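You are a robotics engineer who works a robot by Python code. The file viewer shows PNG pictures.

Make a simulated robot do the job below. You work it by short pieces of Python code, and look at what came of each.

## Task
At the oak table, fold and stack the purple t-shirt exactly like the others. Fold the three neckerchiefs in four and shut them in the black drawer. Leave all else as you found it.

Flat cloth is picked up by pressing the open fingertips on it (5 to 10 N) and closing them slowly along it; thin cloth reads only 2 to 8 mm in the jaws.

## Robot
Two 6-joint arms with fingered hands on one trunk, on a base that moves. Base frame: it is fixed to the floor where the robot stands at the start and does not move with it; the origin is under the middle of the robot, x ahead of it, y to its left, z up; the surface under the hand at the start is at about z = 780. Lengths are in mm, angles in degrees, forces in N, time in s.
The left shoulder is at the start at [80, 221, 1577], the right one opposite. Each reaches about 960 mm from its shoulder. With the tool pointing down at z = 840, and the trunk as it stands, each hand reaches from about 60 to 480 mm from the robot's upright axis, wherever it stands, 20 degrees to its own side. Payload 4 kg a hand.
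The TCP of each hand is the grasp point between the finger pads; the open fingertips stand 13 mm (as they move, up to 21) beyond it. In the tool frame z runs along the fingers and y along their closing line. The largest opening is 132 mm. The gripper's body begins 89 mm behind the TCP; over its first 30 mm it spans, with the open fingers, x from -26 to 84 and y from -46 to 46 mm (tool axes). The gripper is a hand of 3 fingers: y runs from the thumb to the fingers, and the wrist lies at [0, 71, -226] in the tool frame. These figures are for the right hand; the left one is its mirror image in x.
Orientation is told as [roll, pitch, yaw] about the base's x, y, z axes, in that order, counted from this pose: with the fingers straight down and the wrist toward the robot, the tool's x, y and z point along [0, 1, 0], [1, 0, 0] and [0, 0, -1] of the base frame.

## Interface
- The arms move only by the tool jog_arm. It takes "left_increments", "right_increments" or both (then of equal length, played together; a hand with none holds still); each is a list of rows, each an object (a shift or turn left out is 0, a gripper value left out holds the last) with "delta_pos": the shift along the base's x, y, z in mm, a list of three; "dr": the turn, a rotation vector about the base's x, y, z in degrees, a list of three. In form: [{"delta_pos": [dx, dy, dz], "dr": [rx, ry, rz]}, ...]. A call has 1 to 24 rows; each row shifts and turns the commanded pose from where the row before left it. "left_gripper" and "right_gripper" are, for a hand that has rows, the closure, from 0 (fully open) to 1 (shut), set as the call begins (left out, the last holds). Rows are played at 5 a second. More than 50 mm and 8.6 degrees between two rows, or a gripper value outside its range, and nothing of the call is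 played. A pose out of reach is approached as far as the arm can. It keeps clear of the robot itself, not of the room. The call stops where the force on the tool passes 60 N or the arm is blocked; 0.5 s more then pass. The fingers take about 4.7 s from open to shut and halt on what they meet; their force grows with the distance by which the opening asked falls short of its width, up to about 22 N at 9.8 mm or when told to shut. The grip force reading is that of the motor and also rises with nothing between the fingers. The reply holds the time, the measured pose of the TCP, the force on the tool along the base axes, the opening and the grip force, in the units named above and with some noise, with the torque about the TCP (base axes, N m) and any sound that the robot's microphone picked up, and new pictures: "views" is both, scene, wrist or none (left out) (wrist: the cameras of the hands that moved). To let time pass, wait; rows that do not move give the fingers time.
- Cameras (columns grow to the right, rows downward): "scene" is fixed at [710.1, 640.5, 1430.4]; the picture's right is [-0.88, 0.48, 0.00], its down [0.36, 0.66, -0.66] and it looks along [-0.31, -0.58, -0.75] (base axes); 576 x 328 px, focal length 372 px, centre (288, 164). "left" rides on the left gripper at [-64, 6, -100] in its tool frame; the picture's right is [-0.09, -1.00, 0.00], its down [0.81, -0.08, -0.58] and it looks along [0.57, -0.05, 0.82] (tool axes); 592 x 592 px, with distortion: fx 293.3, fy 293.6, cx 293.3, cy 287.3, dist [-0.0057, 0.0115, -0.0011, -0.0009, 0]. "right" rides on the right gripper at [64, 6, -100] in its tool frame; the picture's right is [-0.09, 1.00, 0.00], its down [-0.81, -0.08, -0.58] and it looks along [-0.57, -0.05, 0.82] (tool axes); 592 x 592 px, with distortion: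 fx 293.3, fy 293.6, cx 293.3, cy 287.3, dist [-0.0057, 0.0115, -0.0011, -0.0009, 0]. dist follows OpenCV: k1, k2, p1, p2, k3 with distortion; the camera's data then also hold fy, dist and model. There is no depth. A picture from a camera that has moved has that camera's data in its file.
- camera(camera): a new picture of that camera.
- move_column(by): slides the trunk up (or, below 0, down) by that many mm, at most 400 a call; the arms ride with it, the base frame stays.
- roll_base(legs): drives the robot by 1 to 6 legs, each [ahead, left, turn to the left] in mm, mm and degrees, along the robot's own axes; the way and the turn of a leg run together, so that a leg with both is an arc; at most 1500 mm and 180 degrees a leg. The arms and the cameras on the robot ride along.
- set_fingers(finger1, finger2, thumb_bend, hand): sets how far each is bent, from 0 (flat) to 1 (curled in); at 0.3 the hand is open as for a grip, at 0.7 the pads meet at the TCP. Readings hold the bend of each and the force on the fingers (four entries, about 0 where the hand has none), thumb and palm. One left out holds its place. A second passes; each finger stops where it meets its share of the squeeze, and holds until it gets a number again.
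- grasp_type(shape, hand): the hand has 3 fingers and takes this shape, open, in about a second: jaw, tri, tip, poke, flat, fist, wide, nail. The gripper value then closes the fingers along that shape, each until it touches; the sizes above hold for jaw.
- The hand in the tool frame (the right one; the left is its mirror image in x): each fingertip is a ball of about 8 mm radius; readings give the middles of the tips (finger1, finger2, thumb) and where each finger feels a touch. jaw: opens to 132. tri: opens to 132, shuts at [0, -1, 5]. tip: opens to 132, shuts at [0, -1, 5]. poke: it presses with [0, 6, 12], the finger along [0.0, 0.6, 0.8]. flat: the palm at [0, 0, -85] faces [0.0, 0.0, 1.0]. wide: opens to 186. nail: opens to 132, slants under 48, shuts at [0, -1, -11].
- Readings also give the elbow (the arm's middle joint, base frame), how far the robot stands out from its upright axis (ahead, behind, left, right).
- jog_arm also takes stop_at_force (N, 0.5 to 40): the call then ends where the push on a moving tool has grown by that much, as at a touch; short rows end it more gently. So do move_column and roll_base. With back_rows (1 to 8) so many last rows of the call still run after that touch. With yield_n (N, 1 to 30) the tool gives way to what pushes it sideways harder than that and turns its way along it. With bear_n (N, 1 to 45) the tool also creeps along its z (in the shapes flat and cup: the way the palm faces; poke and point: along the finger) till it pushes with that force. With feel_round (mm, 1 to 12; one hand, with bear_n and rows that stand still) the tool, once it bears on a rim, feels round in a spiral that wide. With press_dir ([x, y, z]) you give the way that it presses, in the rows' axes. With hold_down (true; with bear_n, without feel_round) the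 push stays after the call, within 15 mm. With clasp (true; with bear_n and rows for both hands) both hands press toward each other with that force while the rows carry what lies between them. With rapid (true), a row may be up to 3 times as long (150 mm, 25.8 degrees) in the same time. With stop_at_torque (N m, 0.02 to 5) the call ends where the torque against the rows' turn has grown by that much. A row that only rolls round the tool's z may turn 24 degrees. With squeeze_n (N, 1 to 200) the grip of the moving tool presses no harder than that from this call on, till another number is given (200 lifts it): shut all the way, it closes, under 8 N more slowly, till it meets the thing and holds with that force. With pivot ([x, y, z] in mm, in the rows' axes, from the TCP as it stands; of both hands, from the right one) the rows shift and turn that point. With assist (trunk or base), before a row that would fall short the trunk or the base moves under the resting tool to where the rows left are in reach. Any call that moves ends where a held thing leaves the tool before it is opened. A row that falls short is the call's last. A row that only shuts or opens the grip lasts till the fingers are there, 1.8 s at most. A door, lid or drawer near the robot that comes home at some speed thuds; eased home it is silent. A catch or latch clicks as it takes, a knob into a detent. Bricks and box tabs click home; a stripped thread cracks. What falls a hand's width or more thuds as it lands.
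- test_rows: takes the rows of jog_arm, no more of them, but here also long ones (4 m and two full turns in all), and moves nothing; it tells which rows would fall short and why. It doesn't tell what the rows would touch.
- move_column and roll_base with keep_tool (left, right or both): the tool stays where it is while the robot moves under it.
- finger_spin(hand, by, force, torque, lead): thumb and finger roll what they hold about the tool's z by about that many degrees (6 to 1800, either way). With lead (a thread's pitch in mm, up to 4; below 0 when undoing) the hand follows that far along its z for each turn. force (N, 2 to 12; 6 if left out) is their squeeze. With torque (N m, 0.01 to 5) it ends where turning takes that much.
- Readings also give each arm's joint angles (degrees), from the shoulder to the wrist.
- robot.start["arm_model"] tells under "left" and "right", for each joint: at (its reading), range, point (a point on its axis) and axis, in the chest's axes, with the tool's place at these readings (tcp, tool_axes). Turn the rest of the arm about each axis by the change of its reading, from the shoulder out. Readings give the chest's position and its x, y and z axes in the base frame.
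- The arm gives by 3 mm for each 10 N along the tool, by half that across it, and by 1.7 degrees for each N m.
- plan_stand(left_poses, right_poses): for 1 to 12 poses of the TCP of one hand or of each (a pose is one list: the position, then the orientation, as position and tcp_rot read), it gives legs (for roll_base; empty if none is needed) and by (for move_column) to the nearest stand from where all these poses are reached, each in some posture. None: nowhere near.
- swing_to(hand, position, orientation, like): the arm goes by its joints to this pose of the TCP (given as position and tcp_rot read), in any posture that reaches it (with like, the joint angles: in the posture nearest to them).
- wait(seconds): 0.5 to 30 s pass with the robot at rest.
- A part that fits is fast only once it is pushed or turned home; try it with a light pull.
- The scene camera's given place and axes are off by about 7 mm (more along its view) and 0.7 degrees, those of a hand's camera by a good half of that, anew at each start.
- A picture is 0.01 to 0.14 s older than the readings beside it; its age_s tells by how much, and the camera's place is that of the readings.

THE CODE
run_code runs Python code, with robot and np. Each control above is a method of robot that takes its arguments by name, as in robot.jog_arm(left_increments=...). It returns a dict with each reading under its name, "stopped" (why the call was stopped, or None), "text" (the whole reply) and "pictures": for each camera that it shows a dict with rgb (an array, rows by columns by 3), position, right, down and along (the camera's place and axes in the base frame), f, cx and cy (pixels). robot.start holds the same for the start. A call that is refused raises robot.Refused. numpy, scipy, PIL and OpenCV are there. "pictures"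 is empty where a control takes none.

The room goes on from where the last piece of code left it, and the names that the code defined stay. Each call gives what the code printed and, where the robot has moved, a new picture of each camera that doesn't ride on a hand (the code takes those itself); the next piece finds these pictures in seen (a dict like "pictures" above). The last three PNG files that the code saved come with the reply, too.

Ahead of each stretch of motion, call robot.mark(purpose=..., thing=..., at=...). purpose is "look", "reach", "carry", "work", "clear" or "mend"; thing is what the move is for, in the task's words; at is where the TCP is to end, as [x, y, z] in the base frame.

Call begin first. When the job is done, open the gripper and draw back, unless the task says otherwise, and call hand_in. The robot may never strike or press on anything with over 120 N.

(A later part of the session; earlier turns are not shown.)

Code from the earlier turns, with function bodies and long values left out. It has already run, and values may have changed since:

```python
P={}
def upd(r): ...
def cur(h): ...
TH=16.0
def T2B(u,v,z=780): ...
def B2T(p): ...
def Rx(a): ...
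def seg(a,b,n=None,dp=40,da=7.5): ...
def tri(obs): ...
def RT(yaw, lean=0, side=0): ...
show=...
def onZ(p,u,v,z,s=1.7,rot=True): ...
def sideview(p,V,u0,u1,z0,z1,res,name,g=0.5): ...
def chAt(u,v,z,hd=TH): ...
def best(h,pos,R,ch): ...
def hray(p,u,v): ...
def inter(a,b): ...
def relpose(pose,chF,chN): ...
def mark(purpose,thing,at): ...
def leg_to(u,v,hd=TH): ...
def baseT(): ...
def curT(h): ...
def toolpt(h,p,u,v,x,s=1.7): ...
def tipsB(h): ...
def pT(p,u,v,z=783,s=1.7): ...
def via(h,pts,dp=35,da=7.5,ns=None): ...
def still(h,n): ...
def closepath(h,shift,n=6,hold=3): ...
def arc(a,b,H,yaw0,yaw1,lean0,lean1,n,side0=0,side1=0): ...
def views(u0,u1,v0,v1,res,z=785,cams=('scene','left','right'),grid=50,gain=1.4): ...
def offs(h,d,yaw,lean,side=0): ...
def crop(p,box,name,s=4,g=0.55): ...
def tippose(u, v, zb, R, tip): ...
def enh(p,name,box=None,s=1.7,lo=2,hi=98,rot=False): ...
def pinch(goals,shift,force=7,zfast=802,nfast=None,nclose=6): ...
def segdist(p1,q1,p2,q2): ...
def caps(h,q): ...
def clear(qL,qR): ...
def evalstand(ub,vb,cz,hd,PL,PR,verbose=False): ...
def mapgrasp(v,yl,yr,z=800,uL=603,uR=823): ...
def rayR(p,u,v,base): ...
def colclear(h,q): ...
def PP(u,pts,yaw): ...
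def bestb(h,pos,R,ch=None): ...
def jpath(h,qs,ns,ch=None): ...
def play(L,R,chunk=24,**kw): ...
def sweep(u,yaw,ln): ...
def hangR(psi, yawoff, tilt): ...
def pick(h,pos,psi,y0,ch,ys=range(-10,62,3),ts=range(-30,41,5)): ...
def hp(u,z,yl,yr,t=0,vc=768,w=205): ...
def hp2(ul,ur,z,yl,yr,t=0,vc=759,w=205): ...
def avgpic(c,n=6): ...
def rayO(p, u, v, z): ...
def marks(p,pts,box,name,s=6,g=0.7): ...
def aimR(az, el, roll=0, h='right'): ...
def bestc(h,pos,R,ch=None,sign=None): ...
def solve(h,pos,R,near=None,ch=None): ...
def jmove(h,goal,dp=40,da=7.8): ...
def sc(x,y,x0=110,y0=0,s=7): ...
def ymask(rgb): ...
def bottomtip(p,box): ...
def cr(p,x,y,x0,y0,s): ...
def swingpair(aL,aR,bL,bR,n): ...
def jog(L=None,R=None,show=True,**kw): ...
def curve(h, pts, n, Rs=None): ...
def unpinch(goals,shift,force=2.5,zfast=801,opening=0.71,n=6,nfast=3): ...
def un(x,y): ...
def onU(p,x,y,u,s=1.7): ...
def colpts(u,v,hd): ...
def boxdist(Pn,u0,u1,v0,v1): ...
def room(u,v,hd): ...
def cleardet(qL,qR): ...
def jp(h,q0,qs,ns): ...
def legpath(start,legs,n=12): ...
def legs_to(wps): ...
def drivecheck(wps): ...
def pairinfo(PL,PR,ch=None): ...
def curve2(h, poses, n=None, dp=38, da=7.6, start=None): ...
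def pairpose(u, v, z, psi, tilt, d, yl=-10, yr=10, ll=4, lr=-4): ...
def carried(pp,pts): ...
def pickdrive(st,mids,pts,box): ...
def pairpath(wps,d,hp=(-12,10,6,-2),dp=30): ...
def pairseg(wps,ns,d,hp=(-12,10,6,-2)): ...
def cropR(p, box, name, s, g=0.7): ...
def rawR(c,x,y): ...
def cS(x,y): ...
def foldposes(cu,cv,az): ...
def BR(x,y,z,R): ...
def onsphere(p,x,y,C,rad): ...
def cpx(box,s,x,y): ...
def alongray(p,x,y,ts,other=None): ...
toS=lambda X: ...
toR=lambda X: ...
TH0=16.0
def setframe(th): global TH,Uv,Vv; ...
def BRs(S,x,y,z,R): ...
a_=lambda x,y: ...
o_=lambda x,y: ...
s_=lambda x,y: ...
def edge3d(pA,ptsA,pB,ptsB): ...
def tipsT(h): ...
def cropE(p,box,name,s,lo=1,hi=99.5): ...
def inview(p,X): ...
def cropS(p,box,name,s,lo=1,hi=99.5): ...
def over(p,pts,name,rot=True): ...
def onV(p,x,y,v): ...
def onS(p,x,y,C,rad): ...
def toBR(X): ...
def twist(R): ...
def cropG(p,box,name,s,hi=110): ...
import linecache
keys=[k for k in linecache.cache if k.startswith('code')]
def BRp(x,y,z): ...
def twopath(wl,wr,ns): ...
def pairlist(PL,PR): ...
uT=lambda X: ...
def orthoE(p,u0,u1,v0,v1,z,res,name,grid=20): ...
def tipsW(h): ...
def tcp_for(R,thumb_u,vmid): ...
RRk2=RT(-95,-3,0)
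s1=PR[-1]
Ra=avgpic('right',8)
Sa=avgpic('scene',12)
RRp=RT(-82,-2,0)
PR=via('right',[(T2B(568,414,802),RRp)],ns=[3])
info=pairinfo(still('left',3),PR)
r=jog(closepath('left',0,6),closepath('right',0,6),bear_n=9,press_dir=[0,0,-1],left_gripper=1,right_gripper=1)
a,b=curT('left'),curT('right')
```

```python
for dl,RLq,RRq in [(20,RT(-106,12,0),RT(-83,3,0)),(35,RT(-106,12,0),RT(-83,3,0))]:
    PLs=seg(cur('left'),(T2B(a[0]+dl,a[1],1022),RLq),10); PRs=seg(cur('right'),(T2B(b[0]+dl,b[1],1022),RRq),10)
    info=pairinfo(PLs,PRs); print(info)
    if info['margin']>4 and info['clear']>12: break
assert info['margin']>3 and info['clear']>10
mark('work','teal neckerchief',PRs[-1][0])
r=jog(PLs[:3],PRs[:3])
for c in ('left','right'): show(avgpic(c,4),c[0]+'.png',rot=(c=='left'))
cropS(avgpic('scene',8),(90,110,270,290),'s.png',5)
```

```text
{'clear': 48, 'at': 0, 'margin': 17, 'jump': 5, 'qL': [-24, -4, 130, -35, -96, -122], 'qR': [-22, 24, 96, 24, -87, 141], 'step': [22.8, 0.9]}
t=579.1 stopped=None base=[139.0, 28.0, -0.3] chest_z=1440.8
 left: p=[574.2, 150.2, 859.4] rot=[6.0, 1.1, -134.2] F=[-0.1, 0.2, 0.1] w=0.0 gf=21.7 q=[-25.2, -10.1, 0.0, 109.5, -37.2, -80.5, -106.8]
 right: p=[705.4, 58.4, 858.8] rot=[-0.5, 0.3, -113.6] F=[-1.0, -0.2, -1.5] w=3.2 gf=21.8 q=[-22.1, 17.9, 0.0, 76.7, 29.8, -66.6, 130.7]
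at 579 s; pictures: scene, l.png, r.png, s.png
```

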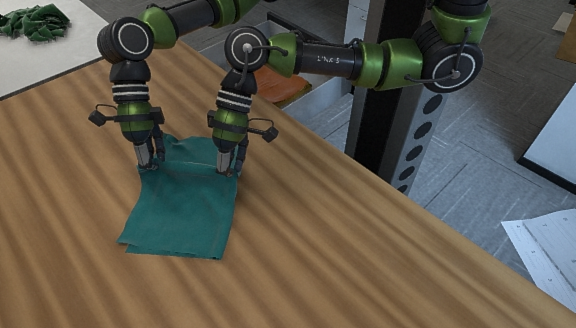

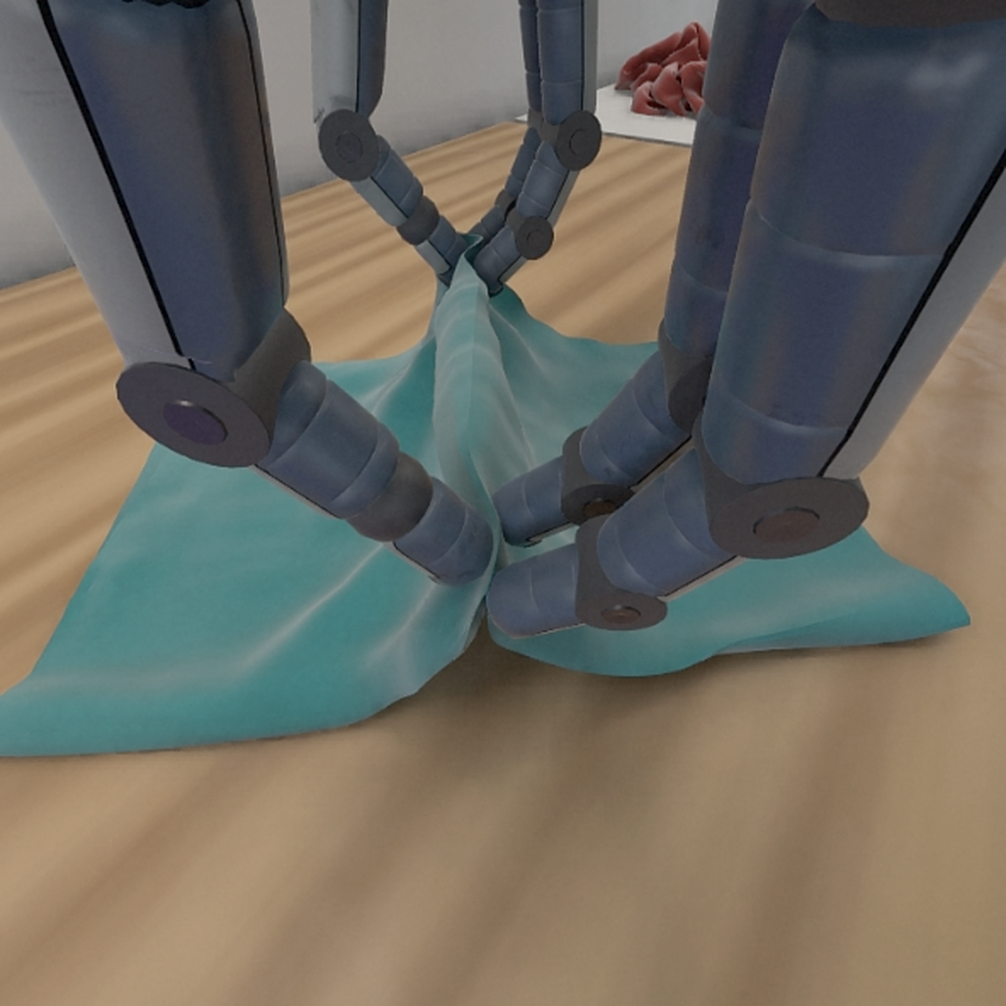

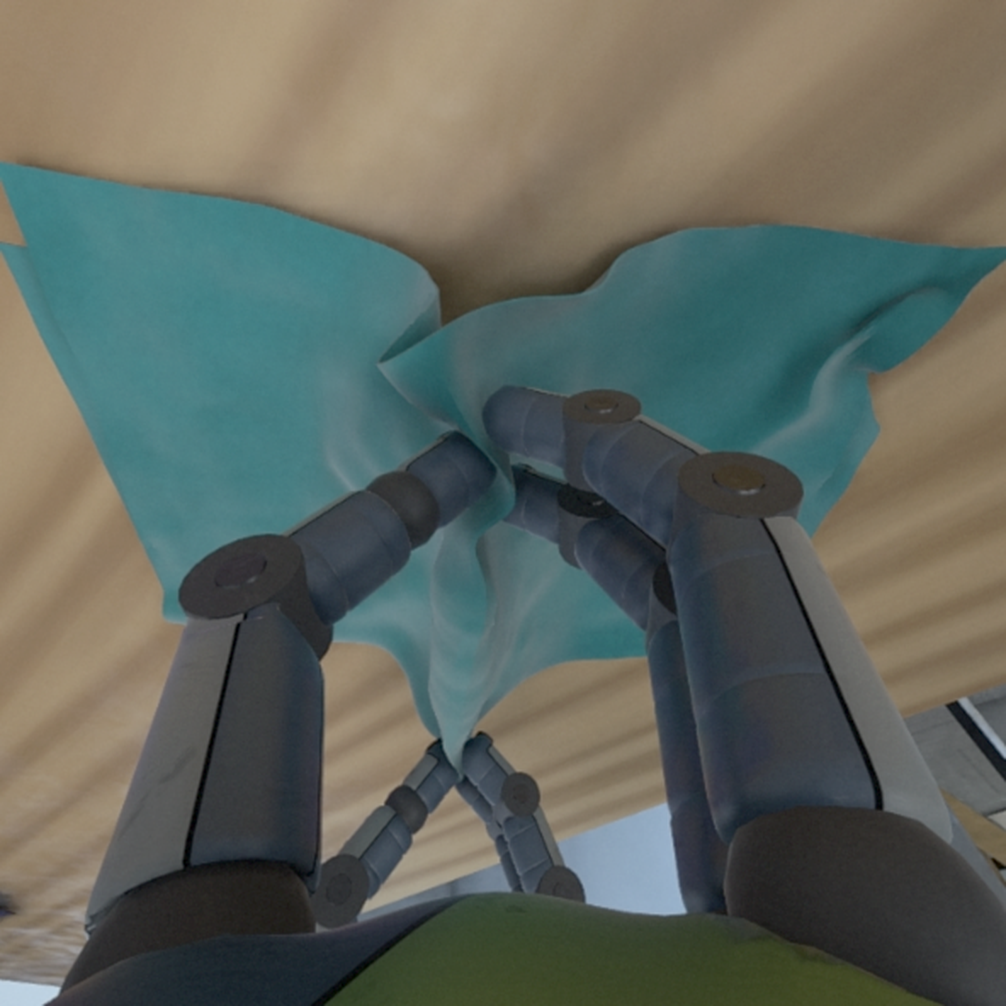

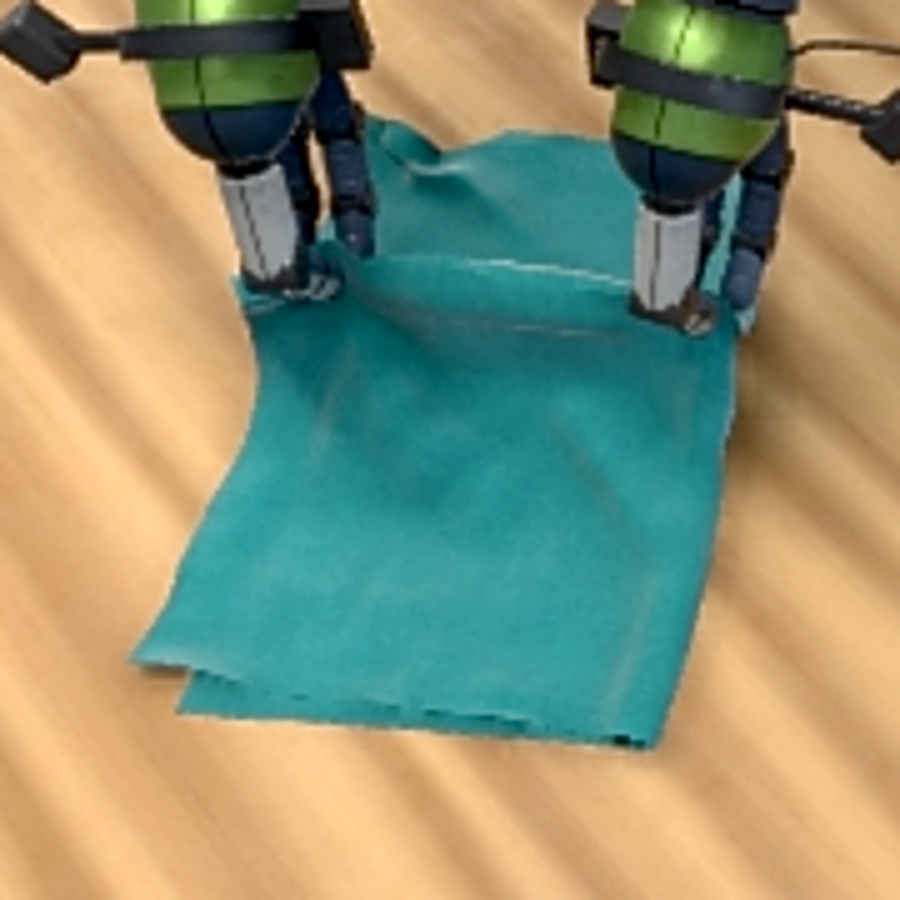

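```python
r=jog(PLs[3:],PRs[3:])
THW=TH; setframe(TH0)
dP=np.linalg.norm(cur('left')[0]-cur('right')[0]); print(dP,curT('left'),curT('right'),baseT())
st=(-210,-15,-48); legs,rm=drivecheck([st]); print(legs,rm)
for c in ('left','right'): show(avgpic(c,4),c[0]+'.png',rot=(c=='left'))
cropS(avgpic('scene',8),(60,60,260,260),'s.png',5)
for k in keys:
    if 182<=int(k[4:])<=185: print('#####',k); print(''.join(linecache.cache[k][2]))
```

```text
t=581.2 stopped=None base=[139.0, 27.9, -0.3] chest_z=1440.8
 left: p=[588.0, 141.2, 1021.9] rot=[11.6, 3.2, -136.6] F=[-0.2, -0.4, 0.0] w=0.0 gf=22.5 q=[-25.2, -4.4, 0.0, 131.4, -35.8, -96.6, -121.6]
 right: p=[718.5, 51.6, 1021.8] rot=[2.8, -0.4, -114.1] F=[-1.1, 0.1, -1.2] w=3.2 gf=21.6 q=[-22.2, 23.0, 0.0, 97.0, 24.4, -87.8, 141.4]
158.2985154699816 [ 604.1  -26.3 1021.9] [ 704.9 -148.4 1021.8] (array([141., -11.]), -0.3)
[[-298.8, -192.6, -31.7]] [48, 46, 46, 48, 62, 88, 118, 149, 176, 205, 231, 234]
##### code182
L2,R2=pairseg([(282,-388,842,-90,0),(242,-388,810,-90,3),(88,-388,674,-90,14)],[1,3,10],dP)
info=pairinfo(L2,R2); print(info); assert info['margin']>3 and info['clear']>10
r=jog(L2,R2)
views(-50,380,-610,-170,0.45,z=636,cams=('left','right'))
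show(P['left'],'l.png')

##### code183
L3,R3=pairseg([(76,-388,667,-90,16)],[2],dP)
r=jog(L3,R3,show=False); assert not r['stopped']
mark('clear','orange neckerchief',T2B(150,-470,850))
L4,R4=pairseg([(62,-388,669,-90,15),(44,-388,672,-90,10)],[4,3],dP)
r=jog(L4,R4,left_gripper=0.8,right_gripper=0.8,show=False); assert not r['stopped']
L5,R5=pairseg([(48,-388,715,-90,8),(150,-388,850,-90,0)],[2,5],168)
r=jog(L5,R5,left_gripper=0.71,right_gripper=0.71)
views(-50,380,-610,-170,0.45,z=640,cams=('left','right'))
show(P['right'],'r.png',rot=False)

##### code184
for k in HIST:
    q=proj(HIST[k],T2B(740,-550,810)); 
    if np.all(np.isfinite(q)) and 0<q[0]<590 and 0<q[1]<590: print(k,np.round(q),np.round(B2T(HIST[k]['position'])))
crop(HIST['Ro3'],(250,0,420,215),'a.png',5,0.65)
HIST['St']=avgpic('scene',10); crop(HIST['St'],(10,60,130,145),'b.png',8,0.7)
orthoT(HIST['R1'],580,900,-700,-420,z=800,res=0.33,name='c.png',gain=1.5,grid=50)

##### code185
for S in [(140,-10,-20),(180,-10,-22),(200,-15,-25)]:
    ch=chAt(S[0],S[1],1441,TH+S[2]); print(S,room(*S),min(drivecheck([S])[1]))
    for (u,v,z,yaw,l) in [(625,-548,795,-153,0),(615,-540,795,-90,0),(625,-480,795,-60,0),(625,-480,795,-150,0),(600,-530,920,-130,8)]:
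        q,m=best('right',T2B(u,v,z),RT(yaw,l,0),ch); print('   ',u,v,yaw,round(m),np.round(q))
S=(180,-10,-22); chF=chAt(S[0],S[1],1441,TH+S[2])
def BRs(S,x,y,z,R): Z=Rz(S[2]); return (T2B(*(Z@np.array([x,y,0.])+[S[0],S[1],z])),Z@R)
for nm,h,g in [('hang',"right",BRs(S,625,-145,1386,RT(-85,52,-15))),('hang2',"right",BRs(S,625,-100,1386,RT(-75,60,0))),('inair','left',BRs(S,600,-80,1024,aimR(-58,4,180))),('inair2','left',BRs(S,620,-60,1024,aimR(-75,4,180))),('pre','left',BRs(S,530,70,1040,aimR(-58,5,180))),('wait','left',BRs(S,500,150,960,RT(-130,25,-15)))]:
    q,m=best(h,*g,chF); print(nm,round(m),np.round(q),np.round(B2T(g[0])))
at 582 s; pictures: scene, l.png, r.png, s.png
```

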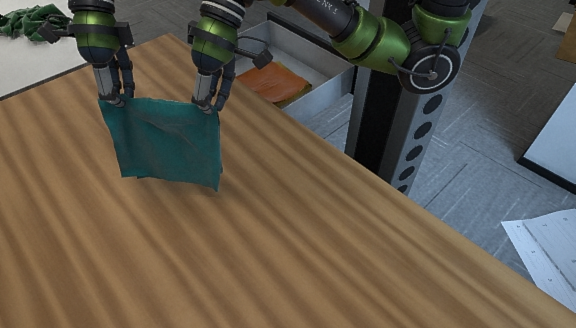

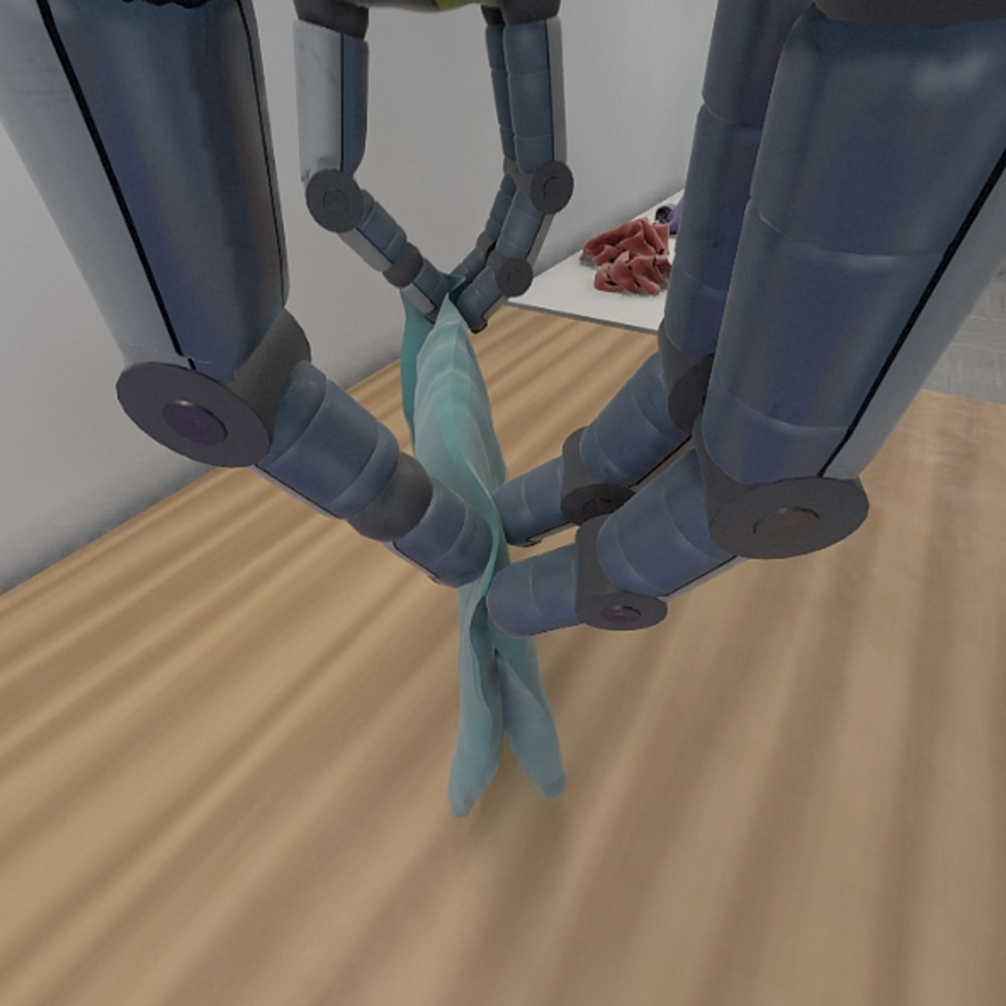

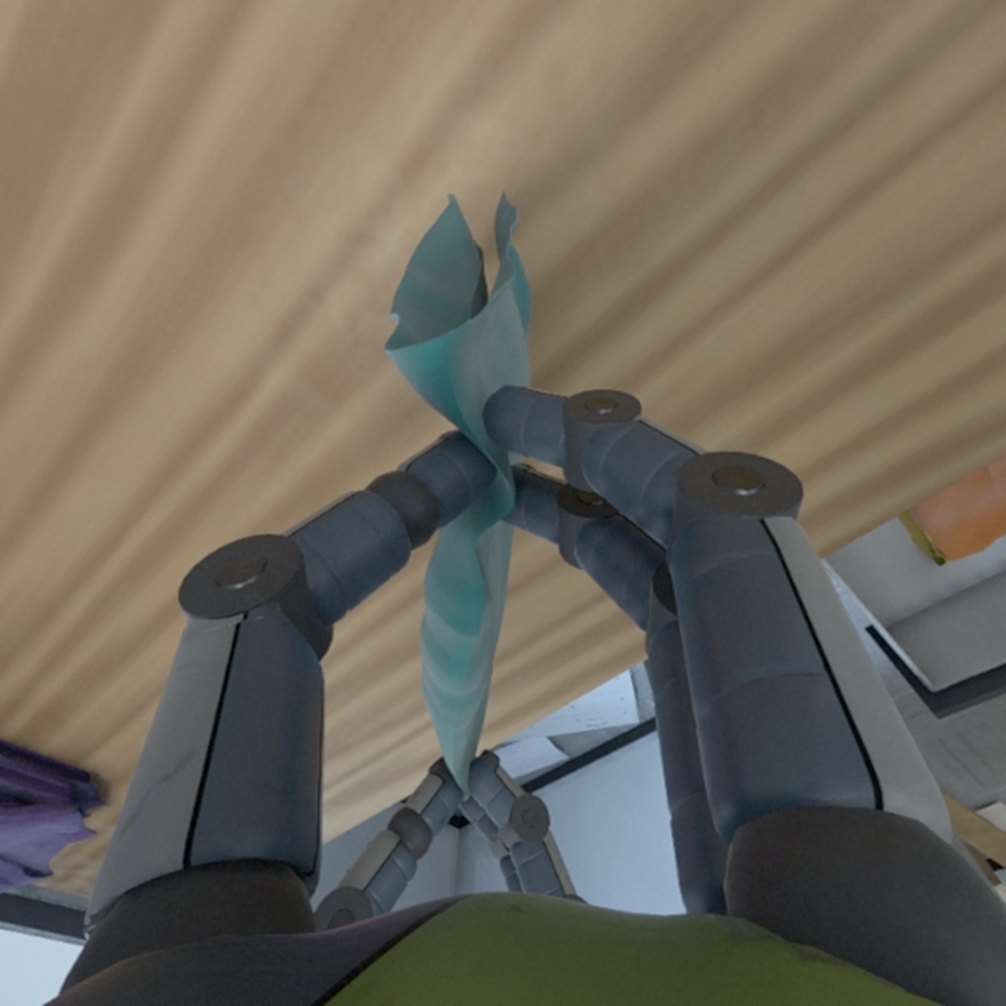

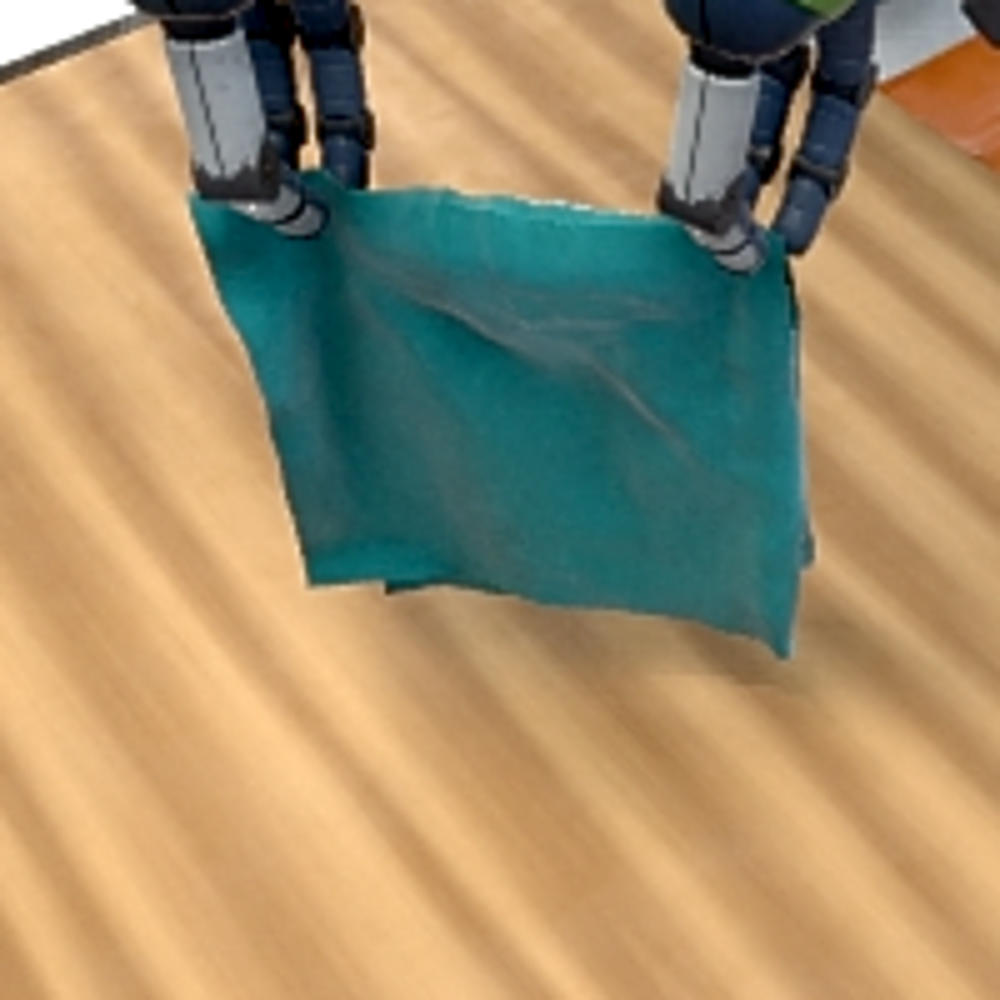

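```python
assert min(rm)>40
mark('carry','teal neckerchief',T2B(76,-467,679))
r=upd(robot.roll_base(legs=legs)); print(r['stopped'],baseT(),curT('left'),curT('right')); assert not r['stopped']
dP=159; vM=-386
L1,R1=pairseg([(262,vM,935,-90,0),(283,vM,880,-90,0)],[6,3],dP)
info=pairinfo(L1,R1); print(info); assert info['margin']>3 and info['clear']>10
r=jog(L1,R1); assert not r['stopped']
for c in ('left','right'): show(avgpic(c,4),c[0]+'.png',rot=(c=='left'))
cropS(avgpic('scene',8),(170,0,380,140),'s.png',5)
```

```text
None (array([-210.,  -14.]), -31.6) [ 177.6 -269.9 1021. ] [ 199.7 -426.4 1021.1]
{'clear': 62, 'at': 0, 'margin': 20, 'jump': 7, 'qL': [-11, 3, 99, -27, -70, -129], 'qR': [-21, 37, 49, 29, -56, 135], 'step': [21.0, 1.6]}
t=588.4 stopped=None base=[-198.3, -71.2, -31.6] chest_z=1440.9
 left: p=[355.7, -216.4, 880.3] rot=[5.9, 1.4, -176.0] F=[-0.3, 0.3, -0.1] w=0.0 gf=22.0 q=[-11.4, 2.7, 0.0, 99.7, -27.2, -70.2, -129.1]
 right: p=[399.7, -369.0, 880.8] rot=[-2.0, 0.3, -154.2] F=[-0.4, -0.5, -0.4] w=2.9 gf=21.9 q=[-21.5, 36.1, 0.0, 51.5, 28.4, -57.1, 135.8]
at 591 s; pictures: scene, l.png, r.png, s.png
```

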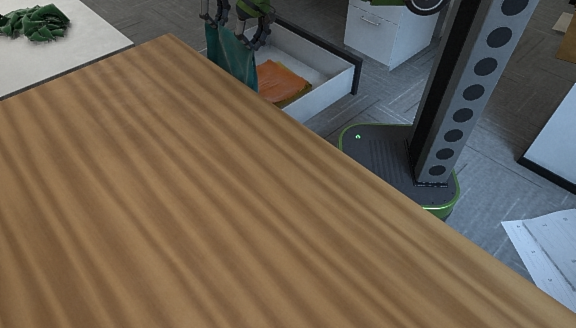

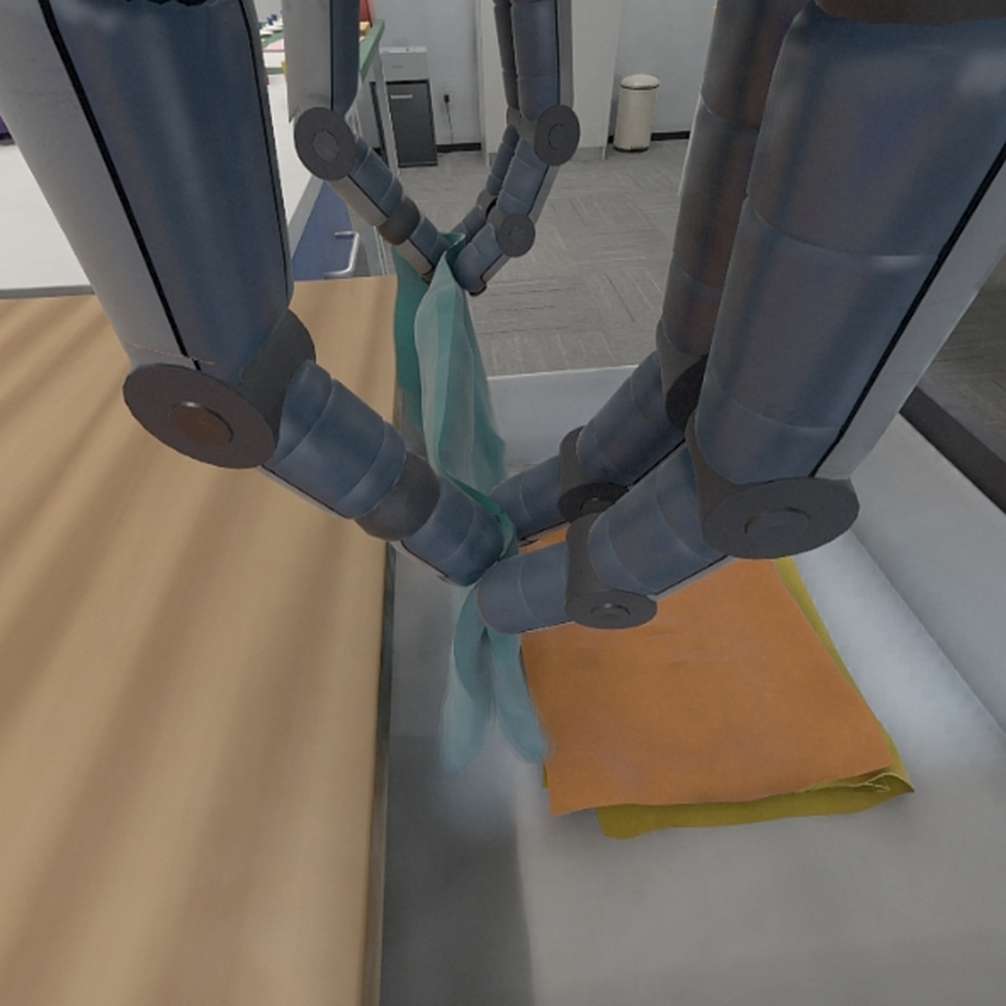

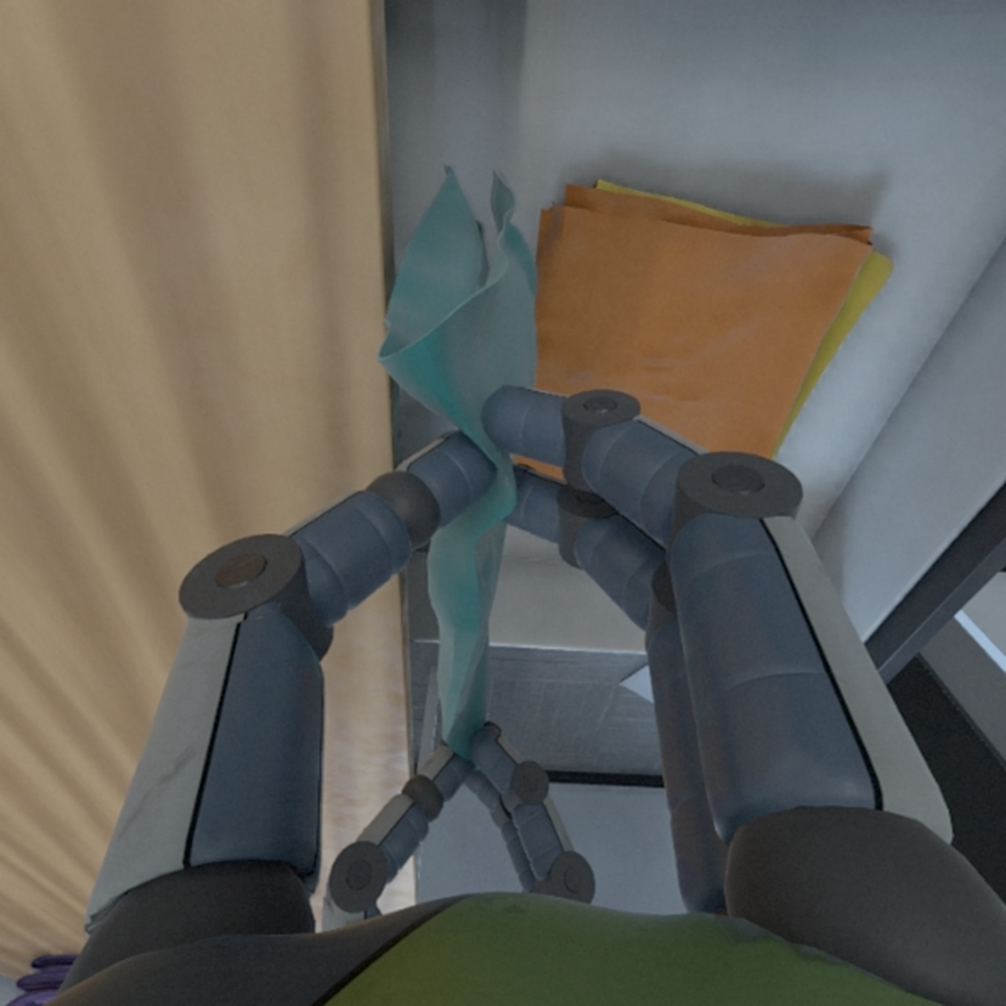

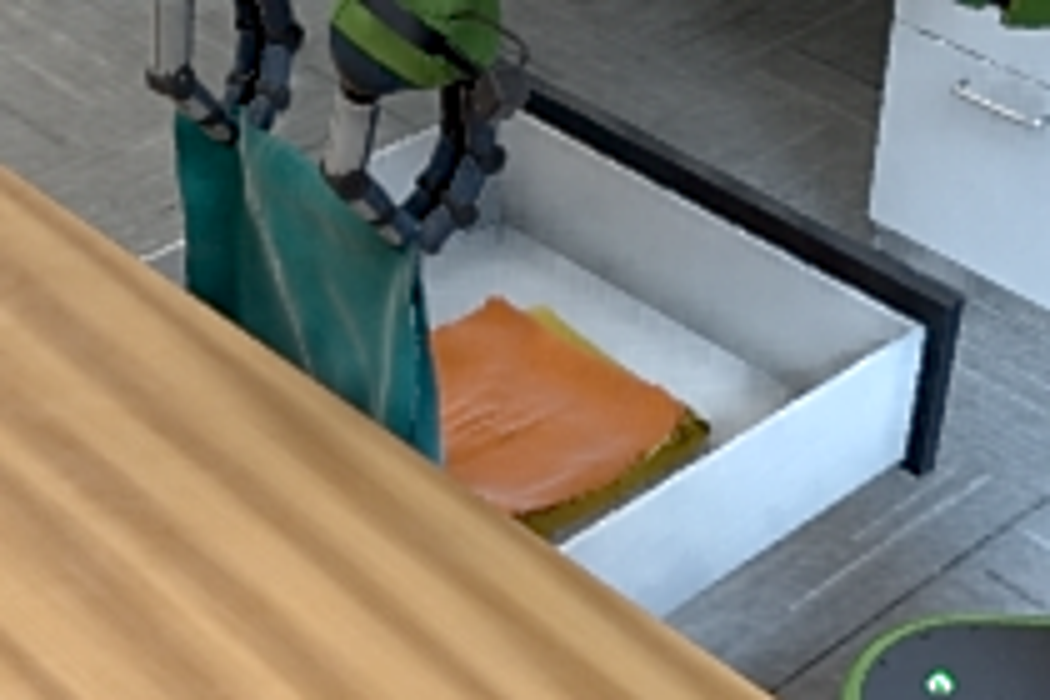

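```python
La=avgpic('left',8); Ra=avgpic('right',8); Sa=avgpic('scene',8)
X,e=tri([(La,*un(895,770),1.7),(Sa,*cpx((170,0),5,686,408),1)]); print('orange near-left',np.round(B2T(X)),e)
X,e=tri([(Ra,870,243,1.7),(Sa,*cpx((170,0),5,495,297),1)]); print('orange near-right',np.round(B2T(X)),e)
X,e=tri([(La,*un(913,791),1.7),(Sa,*cpx((170,0),5,709,427),1)]); print('yellow near-left',np.round(B2T(X)),e)
for z in (630,640,650):
    print(z,'far-left',pT(La,*un(552,815),z),'far-right',pT(Ra,541,210,z),pT(Ra,567,185,z),'near-left',pT(La,*un(895,770),z),'near-right',pT(Ra,870,243,z))
for z in (675,690):
    print(z,'teal bottoms',pT(La,*un(450,770),z),pT(La,*un(545,760),z),pT(Ra,447,167,z),pT(Ra,495,172,z))
show(La,'l.png'); print(curT('left'),curT('right'))
```

```text
orange near-left [  68. -287.  656.] [np.float64(4.1), np.float64(4.1)]
orange near-right [  63. -488.  648.] [np.float64(2.7), np.float64(2.7)]
yellow near-left [  51. -279.  637.] [np.float64(4.8), np.float64(4.8)]
630 far-left [ 260.1 -290.8  630. ] far-right [ 258.7 -487.2  630. ] [ 244.9 -501.5  630. ] near-left [  44.  -290.4  630. ] near-right [  47.8 -485.   630. ]
640 far-left [ 260.9 -289.1  640. ] far-right [ 259.6 -488.6  640. ] [ 246.1 -502.4  640. ] near-left [  51.2 -288.7  640. ] near-right [  54.7 -486.4  640. ]
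650 far-left [ 261.7 -287.4  650. ] far-right [ 260.4 -489.9  650. ] [ 247.4 -503.4  650. ] near-left [  58.3 -287.   650. ] near-right [  61.6 -487.8  650. ]
675 teal bottoms [ 315.7 -311.   675. ] [ 263.  -309.7  675. ] [ 312.9 -508.6  675. ] [ 288.3 -508.4  675. ]
690 teal bottoms [ 314.3 -307.   690. ] [ 264.3 -305.8  690. ] [ 311.6 -509.8  690. ] [ 288.2 -509.6  690. ]
[ 282.3 -306.1  880.3] [ 282.5 -464.9  880.8]
at 591 s; pictures: l.png
```

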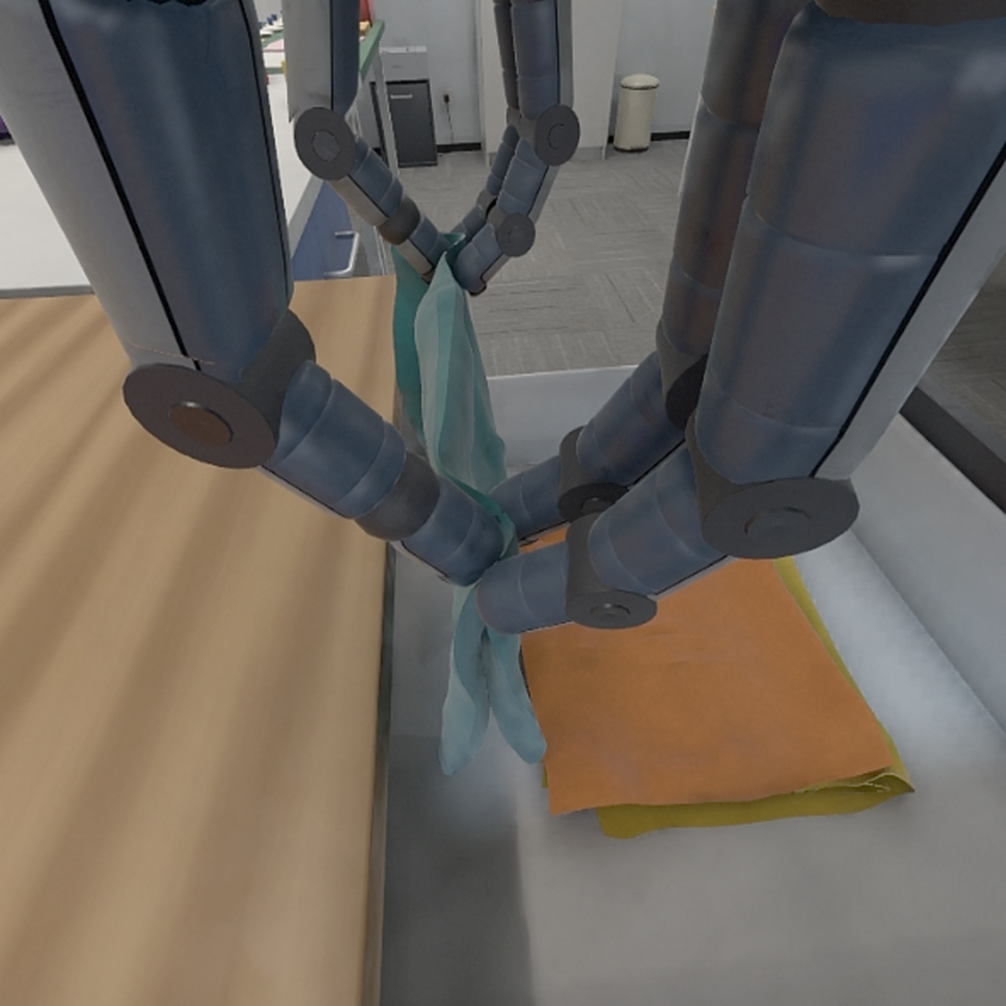

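```python
vM=-379
L2,R2=pairseg([(269,vM,847,-90,0),(234,vM,822,-90,3),(88,vM,687,-90,14)],[2,3,10],dP)
info=pairinfo(L2,R2); print(info); assert info['margin']>3 and info['clear']>10
r=jog(L2,R2)
views(-50,380,-610,-170,0.45,z=655,cams=('left','right'))
show(P['left'],'l.png')
```

```text
{'clear': 55, 'at': 13, 'margin': 38, 'jump': 6, 'qL': [-49, 1, 64, -60, -69, -70], 'qR': [-6, 9, 54, 65, -44, 86], 'step': [19.9, 1.1]}
t=595.0 stopped=None base=[-198.3, -71.2, -31.6] chest_z=1440.9
 left: p=[166.8, -263.9, 687.5] rot=[2.9, 14.6, -176.1] F=[-0.1, -0.4, 0.2] w=0.0 gf=21.8 q=[-48.9, 0.8, 0.0, 64.3, -59.7, -69.4, -69.9]
 right: p=[211.1, -417.1, 687.4] rot=[0.6, 14.2, -153.6] F=[-0.7, 0.5, -1.5] w=2.9 gf=22.2 q=[-5.9, 8.6, 0.0, 55.0, 64.8, -44.5, 86.4]
at 595 s; pictures: scene, o_left.png, o_right.png, l.png
```

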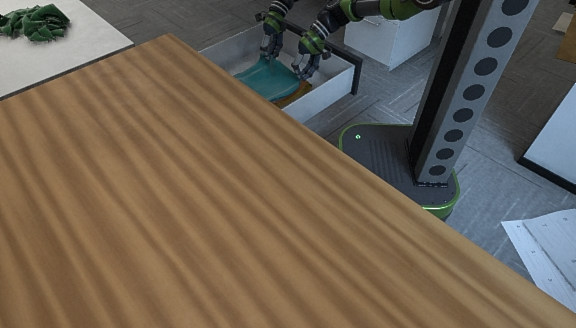

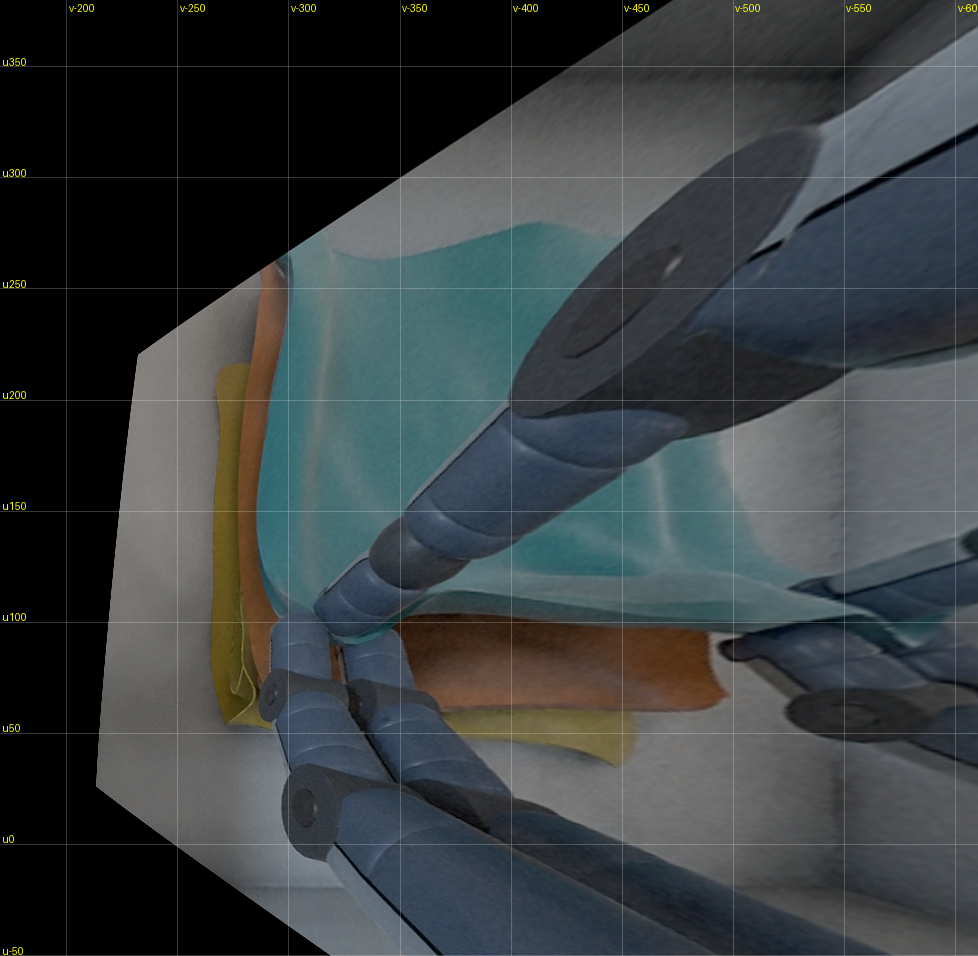

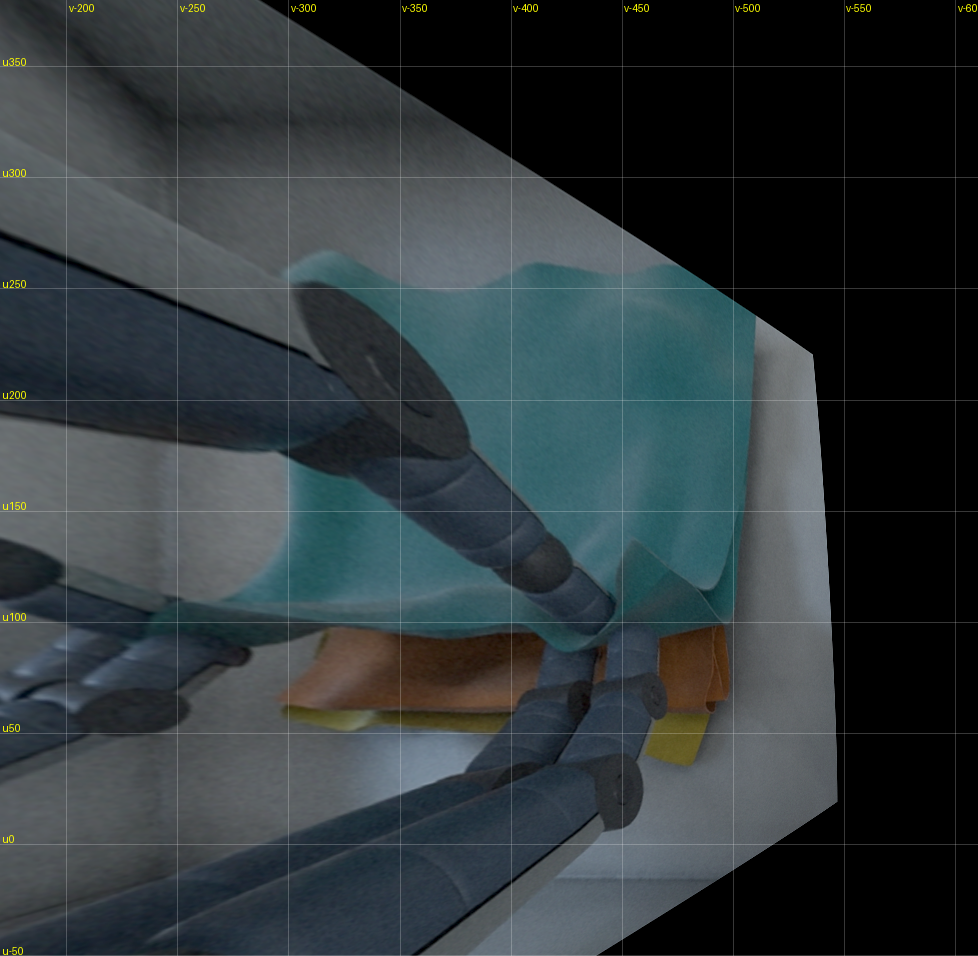

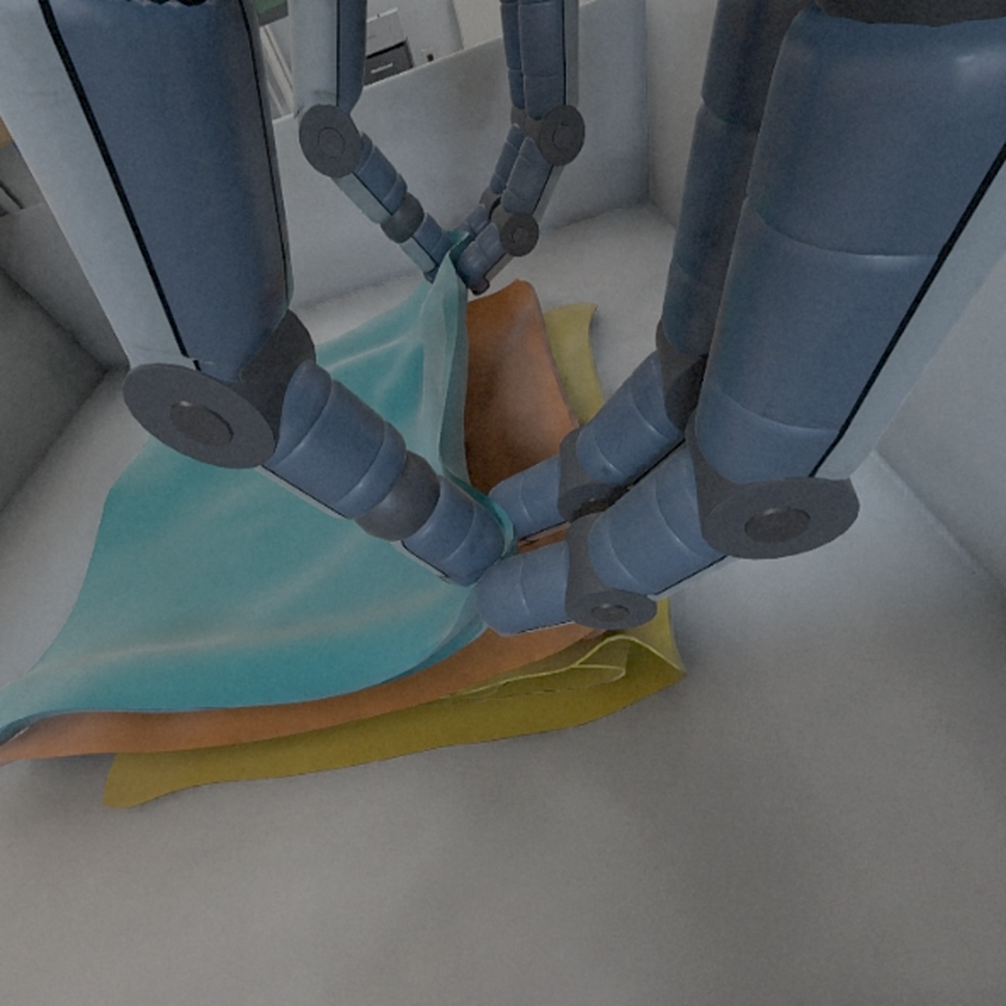

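```python
L3,R3=pairseg([(74,vM,679,-90,16)],[2],dP)
r=jog(L3,R3,show=False); assert not r['stopped']
mark('clear','teal neckerchief',T2B(150,-470,850))
L4,R4=pairseg([(61,vM,681,-90,15),(44,vM,683,-90,10)],[4,3],dP)
r=jog(L4,R4,left_gripper=0.8,right_gripper=0.8,show=False); assert not r['stopped']
L5,R5=pairseg([(48,vM,725,-90,8),(110,vM,810,-90,2)],[2,3],168)
r=jog(L5,R5)
views(-50,380,-610,-170,0.45,z=660,cams=('left','right'))
show(P['right'],'r.png',rot=False)
```

```text
t=599.6 stopped=None base=[-198.3, -71.1, -31.6] chest_z=1440.8
 left: p=[187.4, -252.2, 809.8] rot=[5.4, 3.4, -175.9] F=[-0.5, -0.2, -0.7] w=26.6 gf=0.1 q=[-37.8, -7.6, 0.0, 98.3, -41.3, -75.2, -99.4]
 right: p=[233.8, -413.4, 809.8] rot=[-1.6, 2.2, -154.2] F=[-0.5, -0.3, -1.1] w=25.9 gf=0.1 q=[-11.6, 8.9, 0.0, 80.3, 34.1, -62.3, 125.8]
at 600 s; pictures: scene, o_left.png, o_right.png, r.png
```

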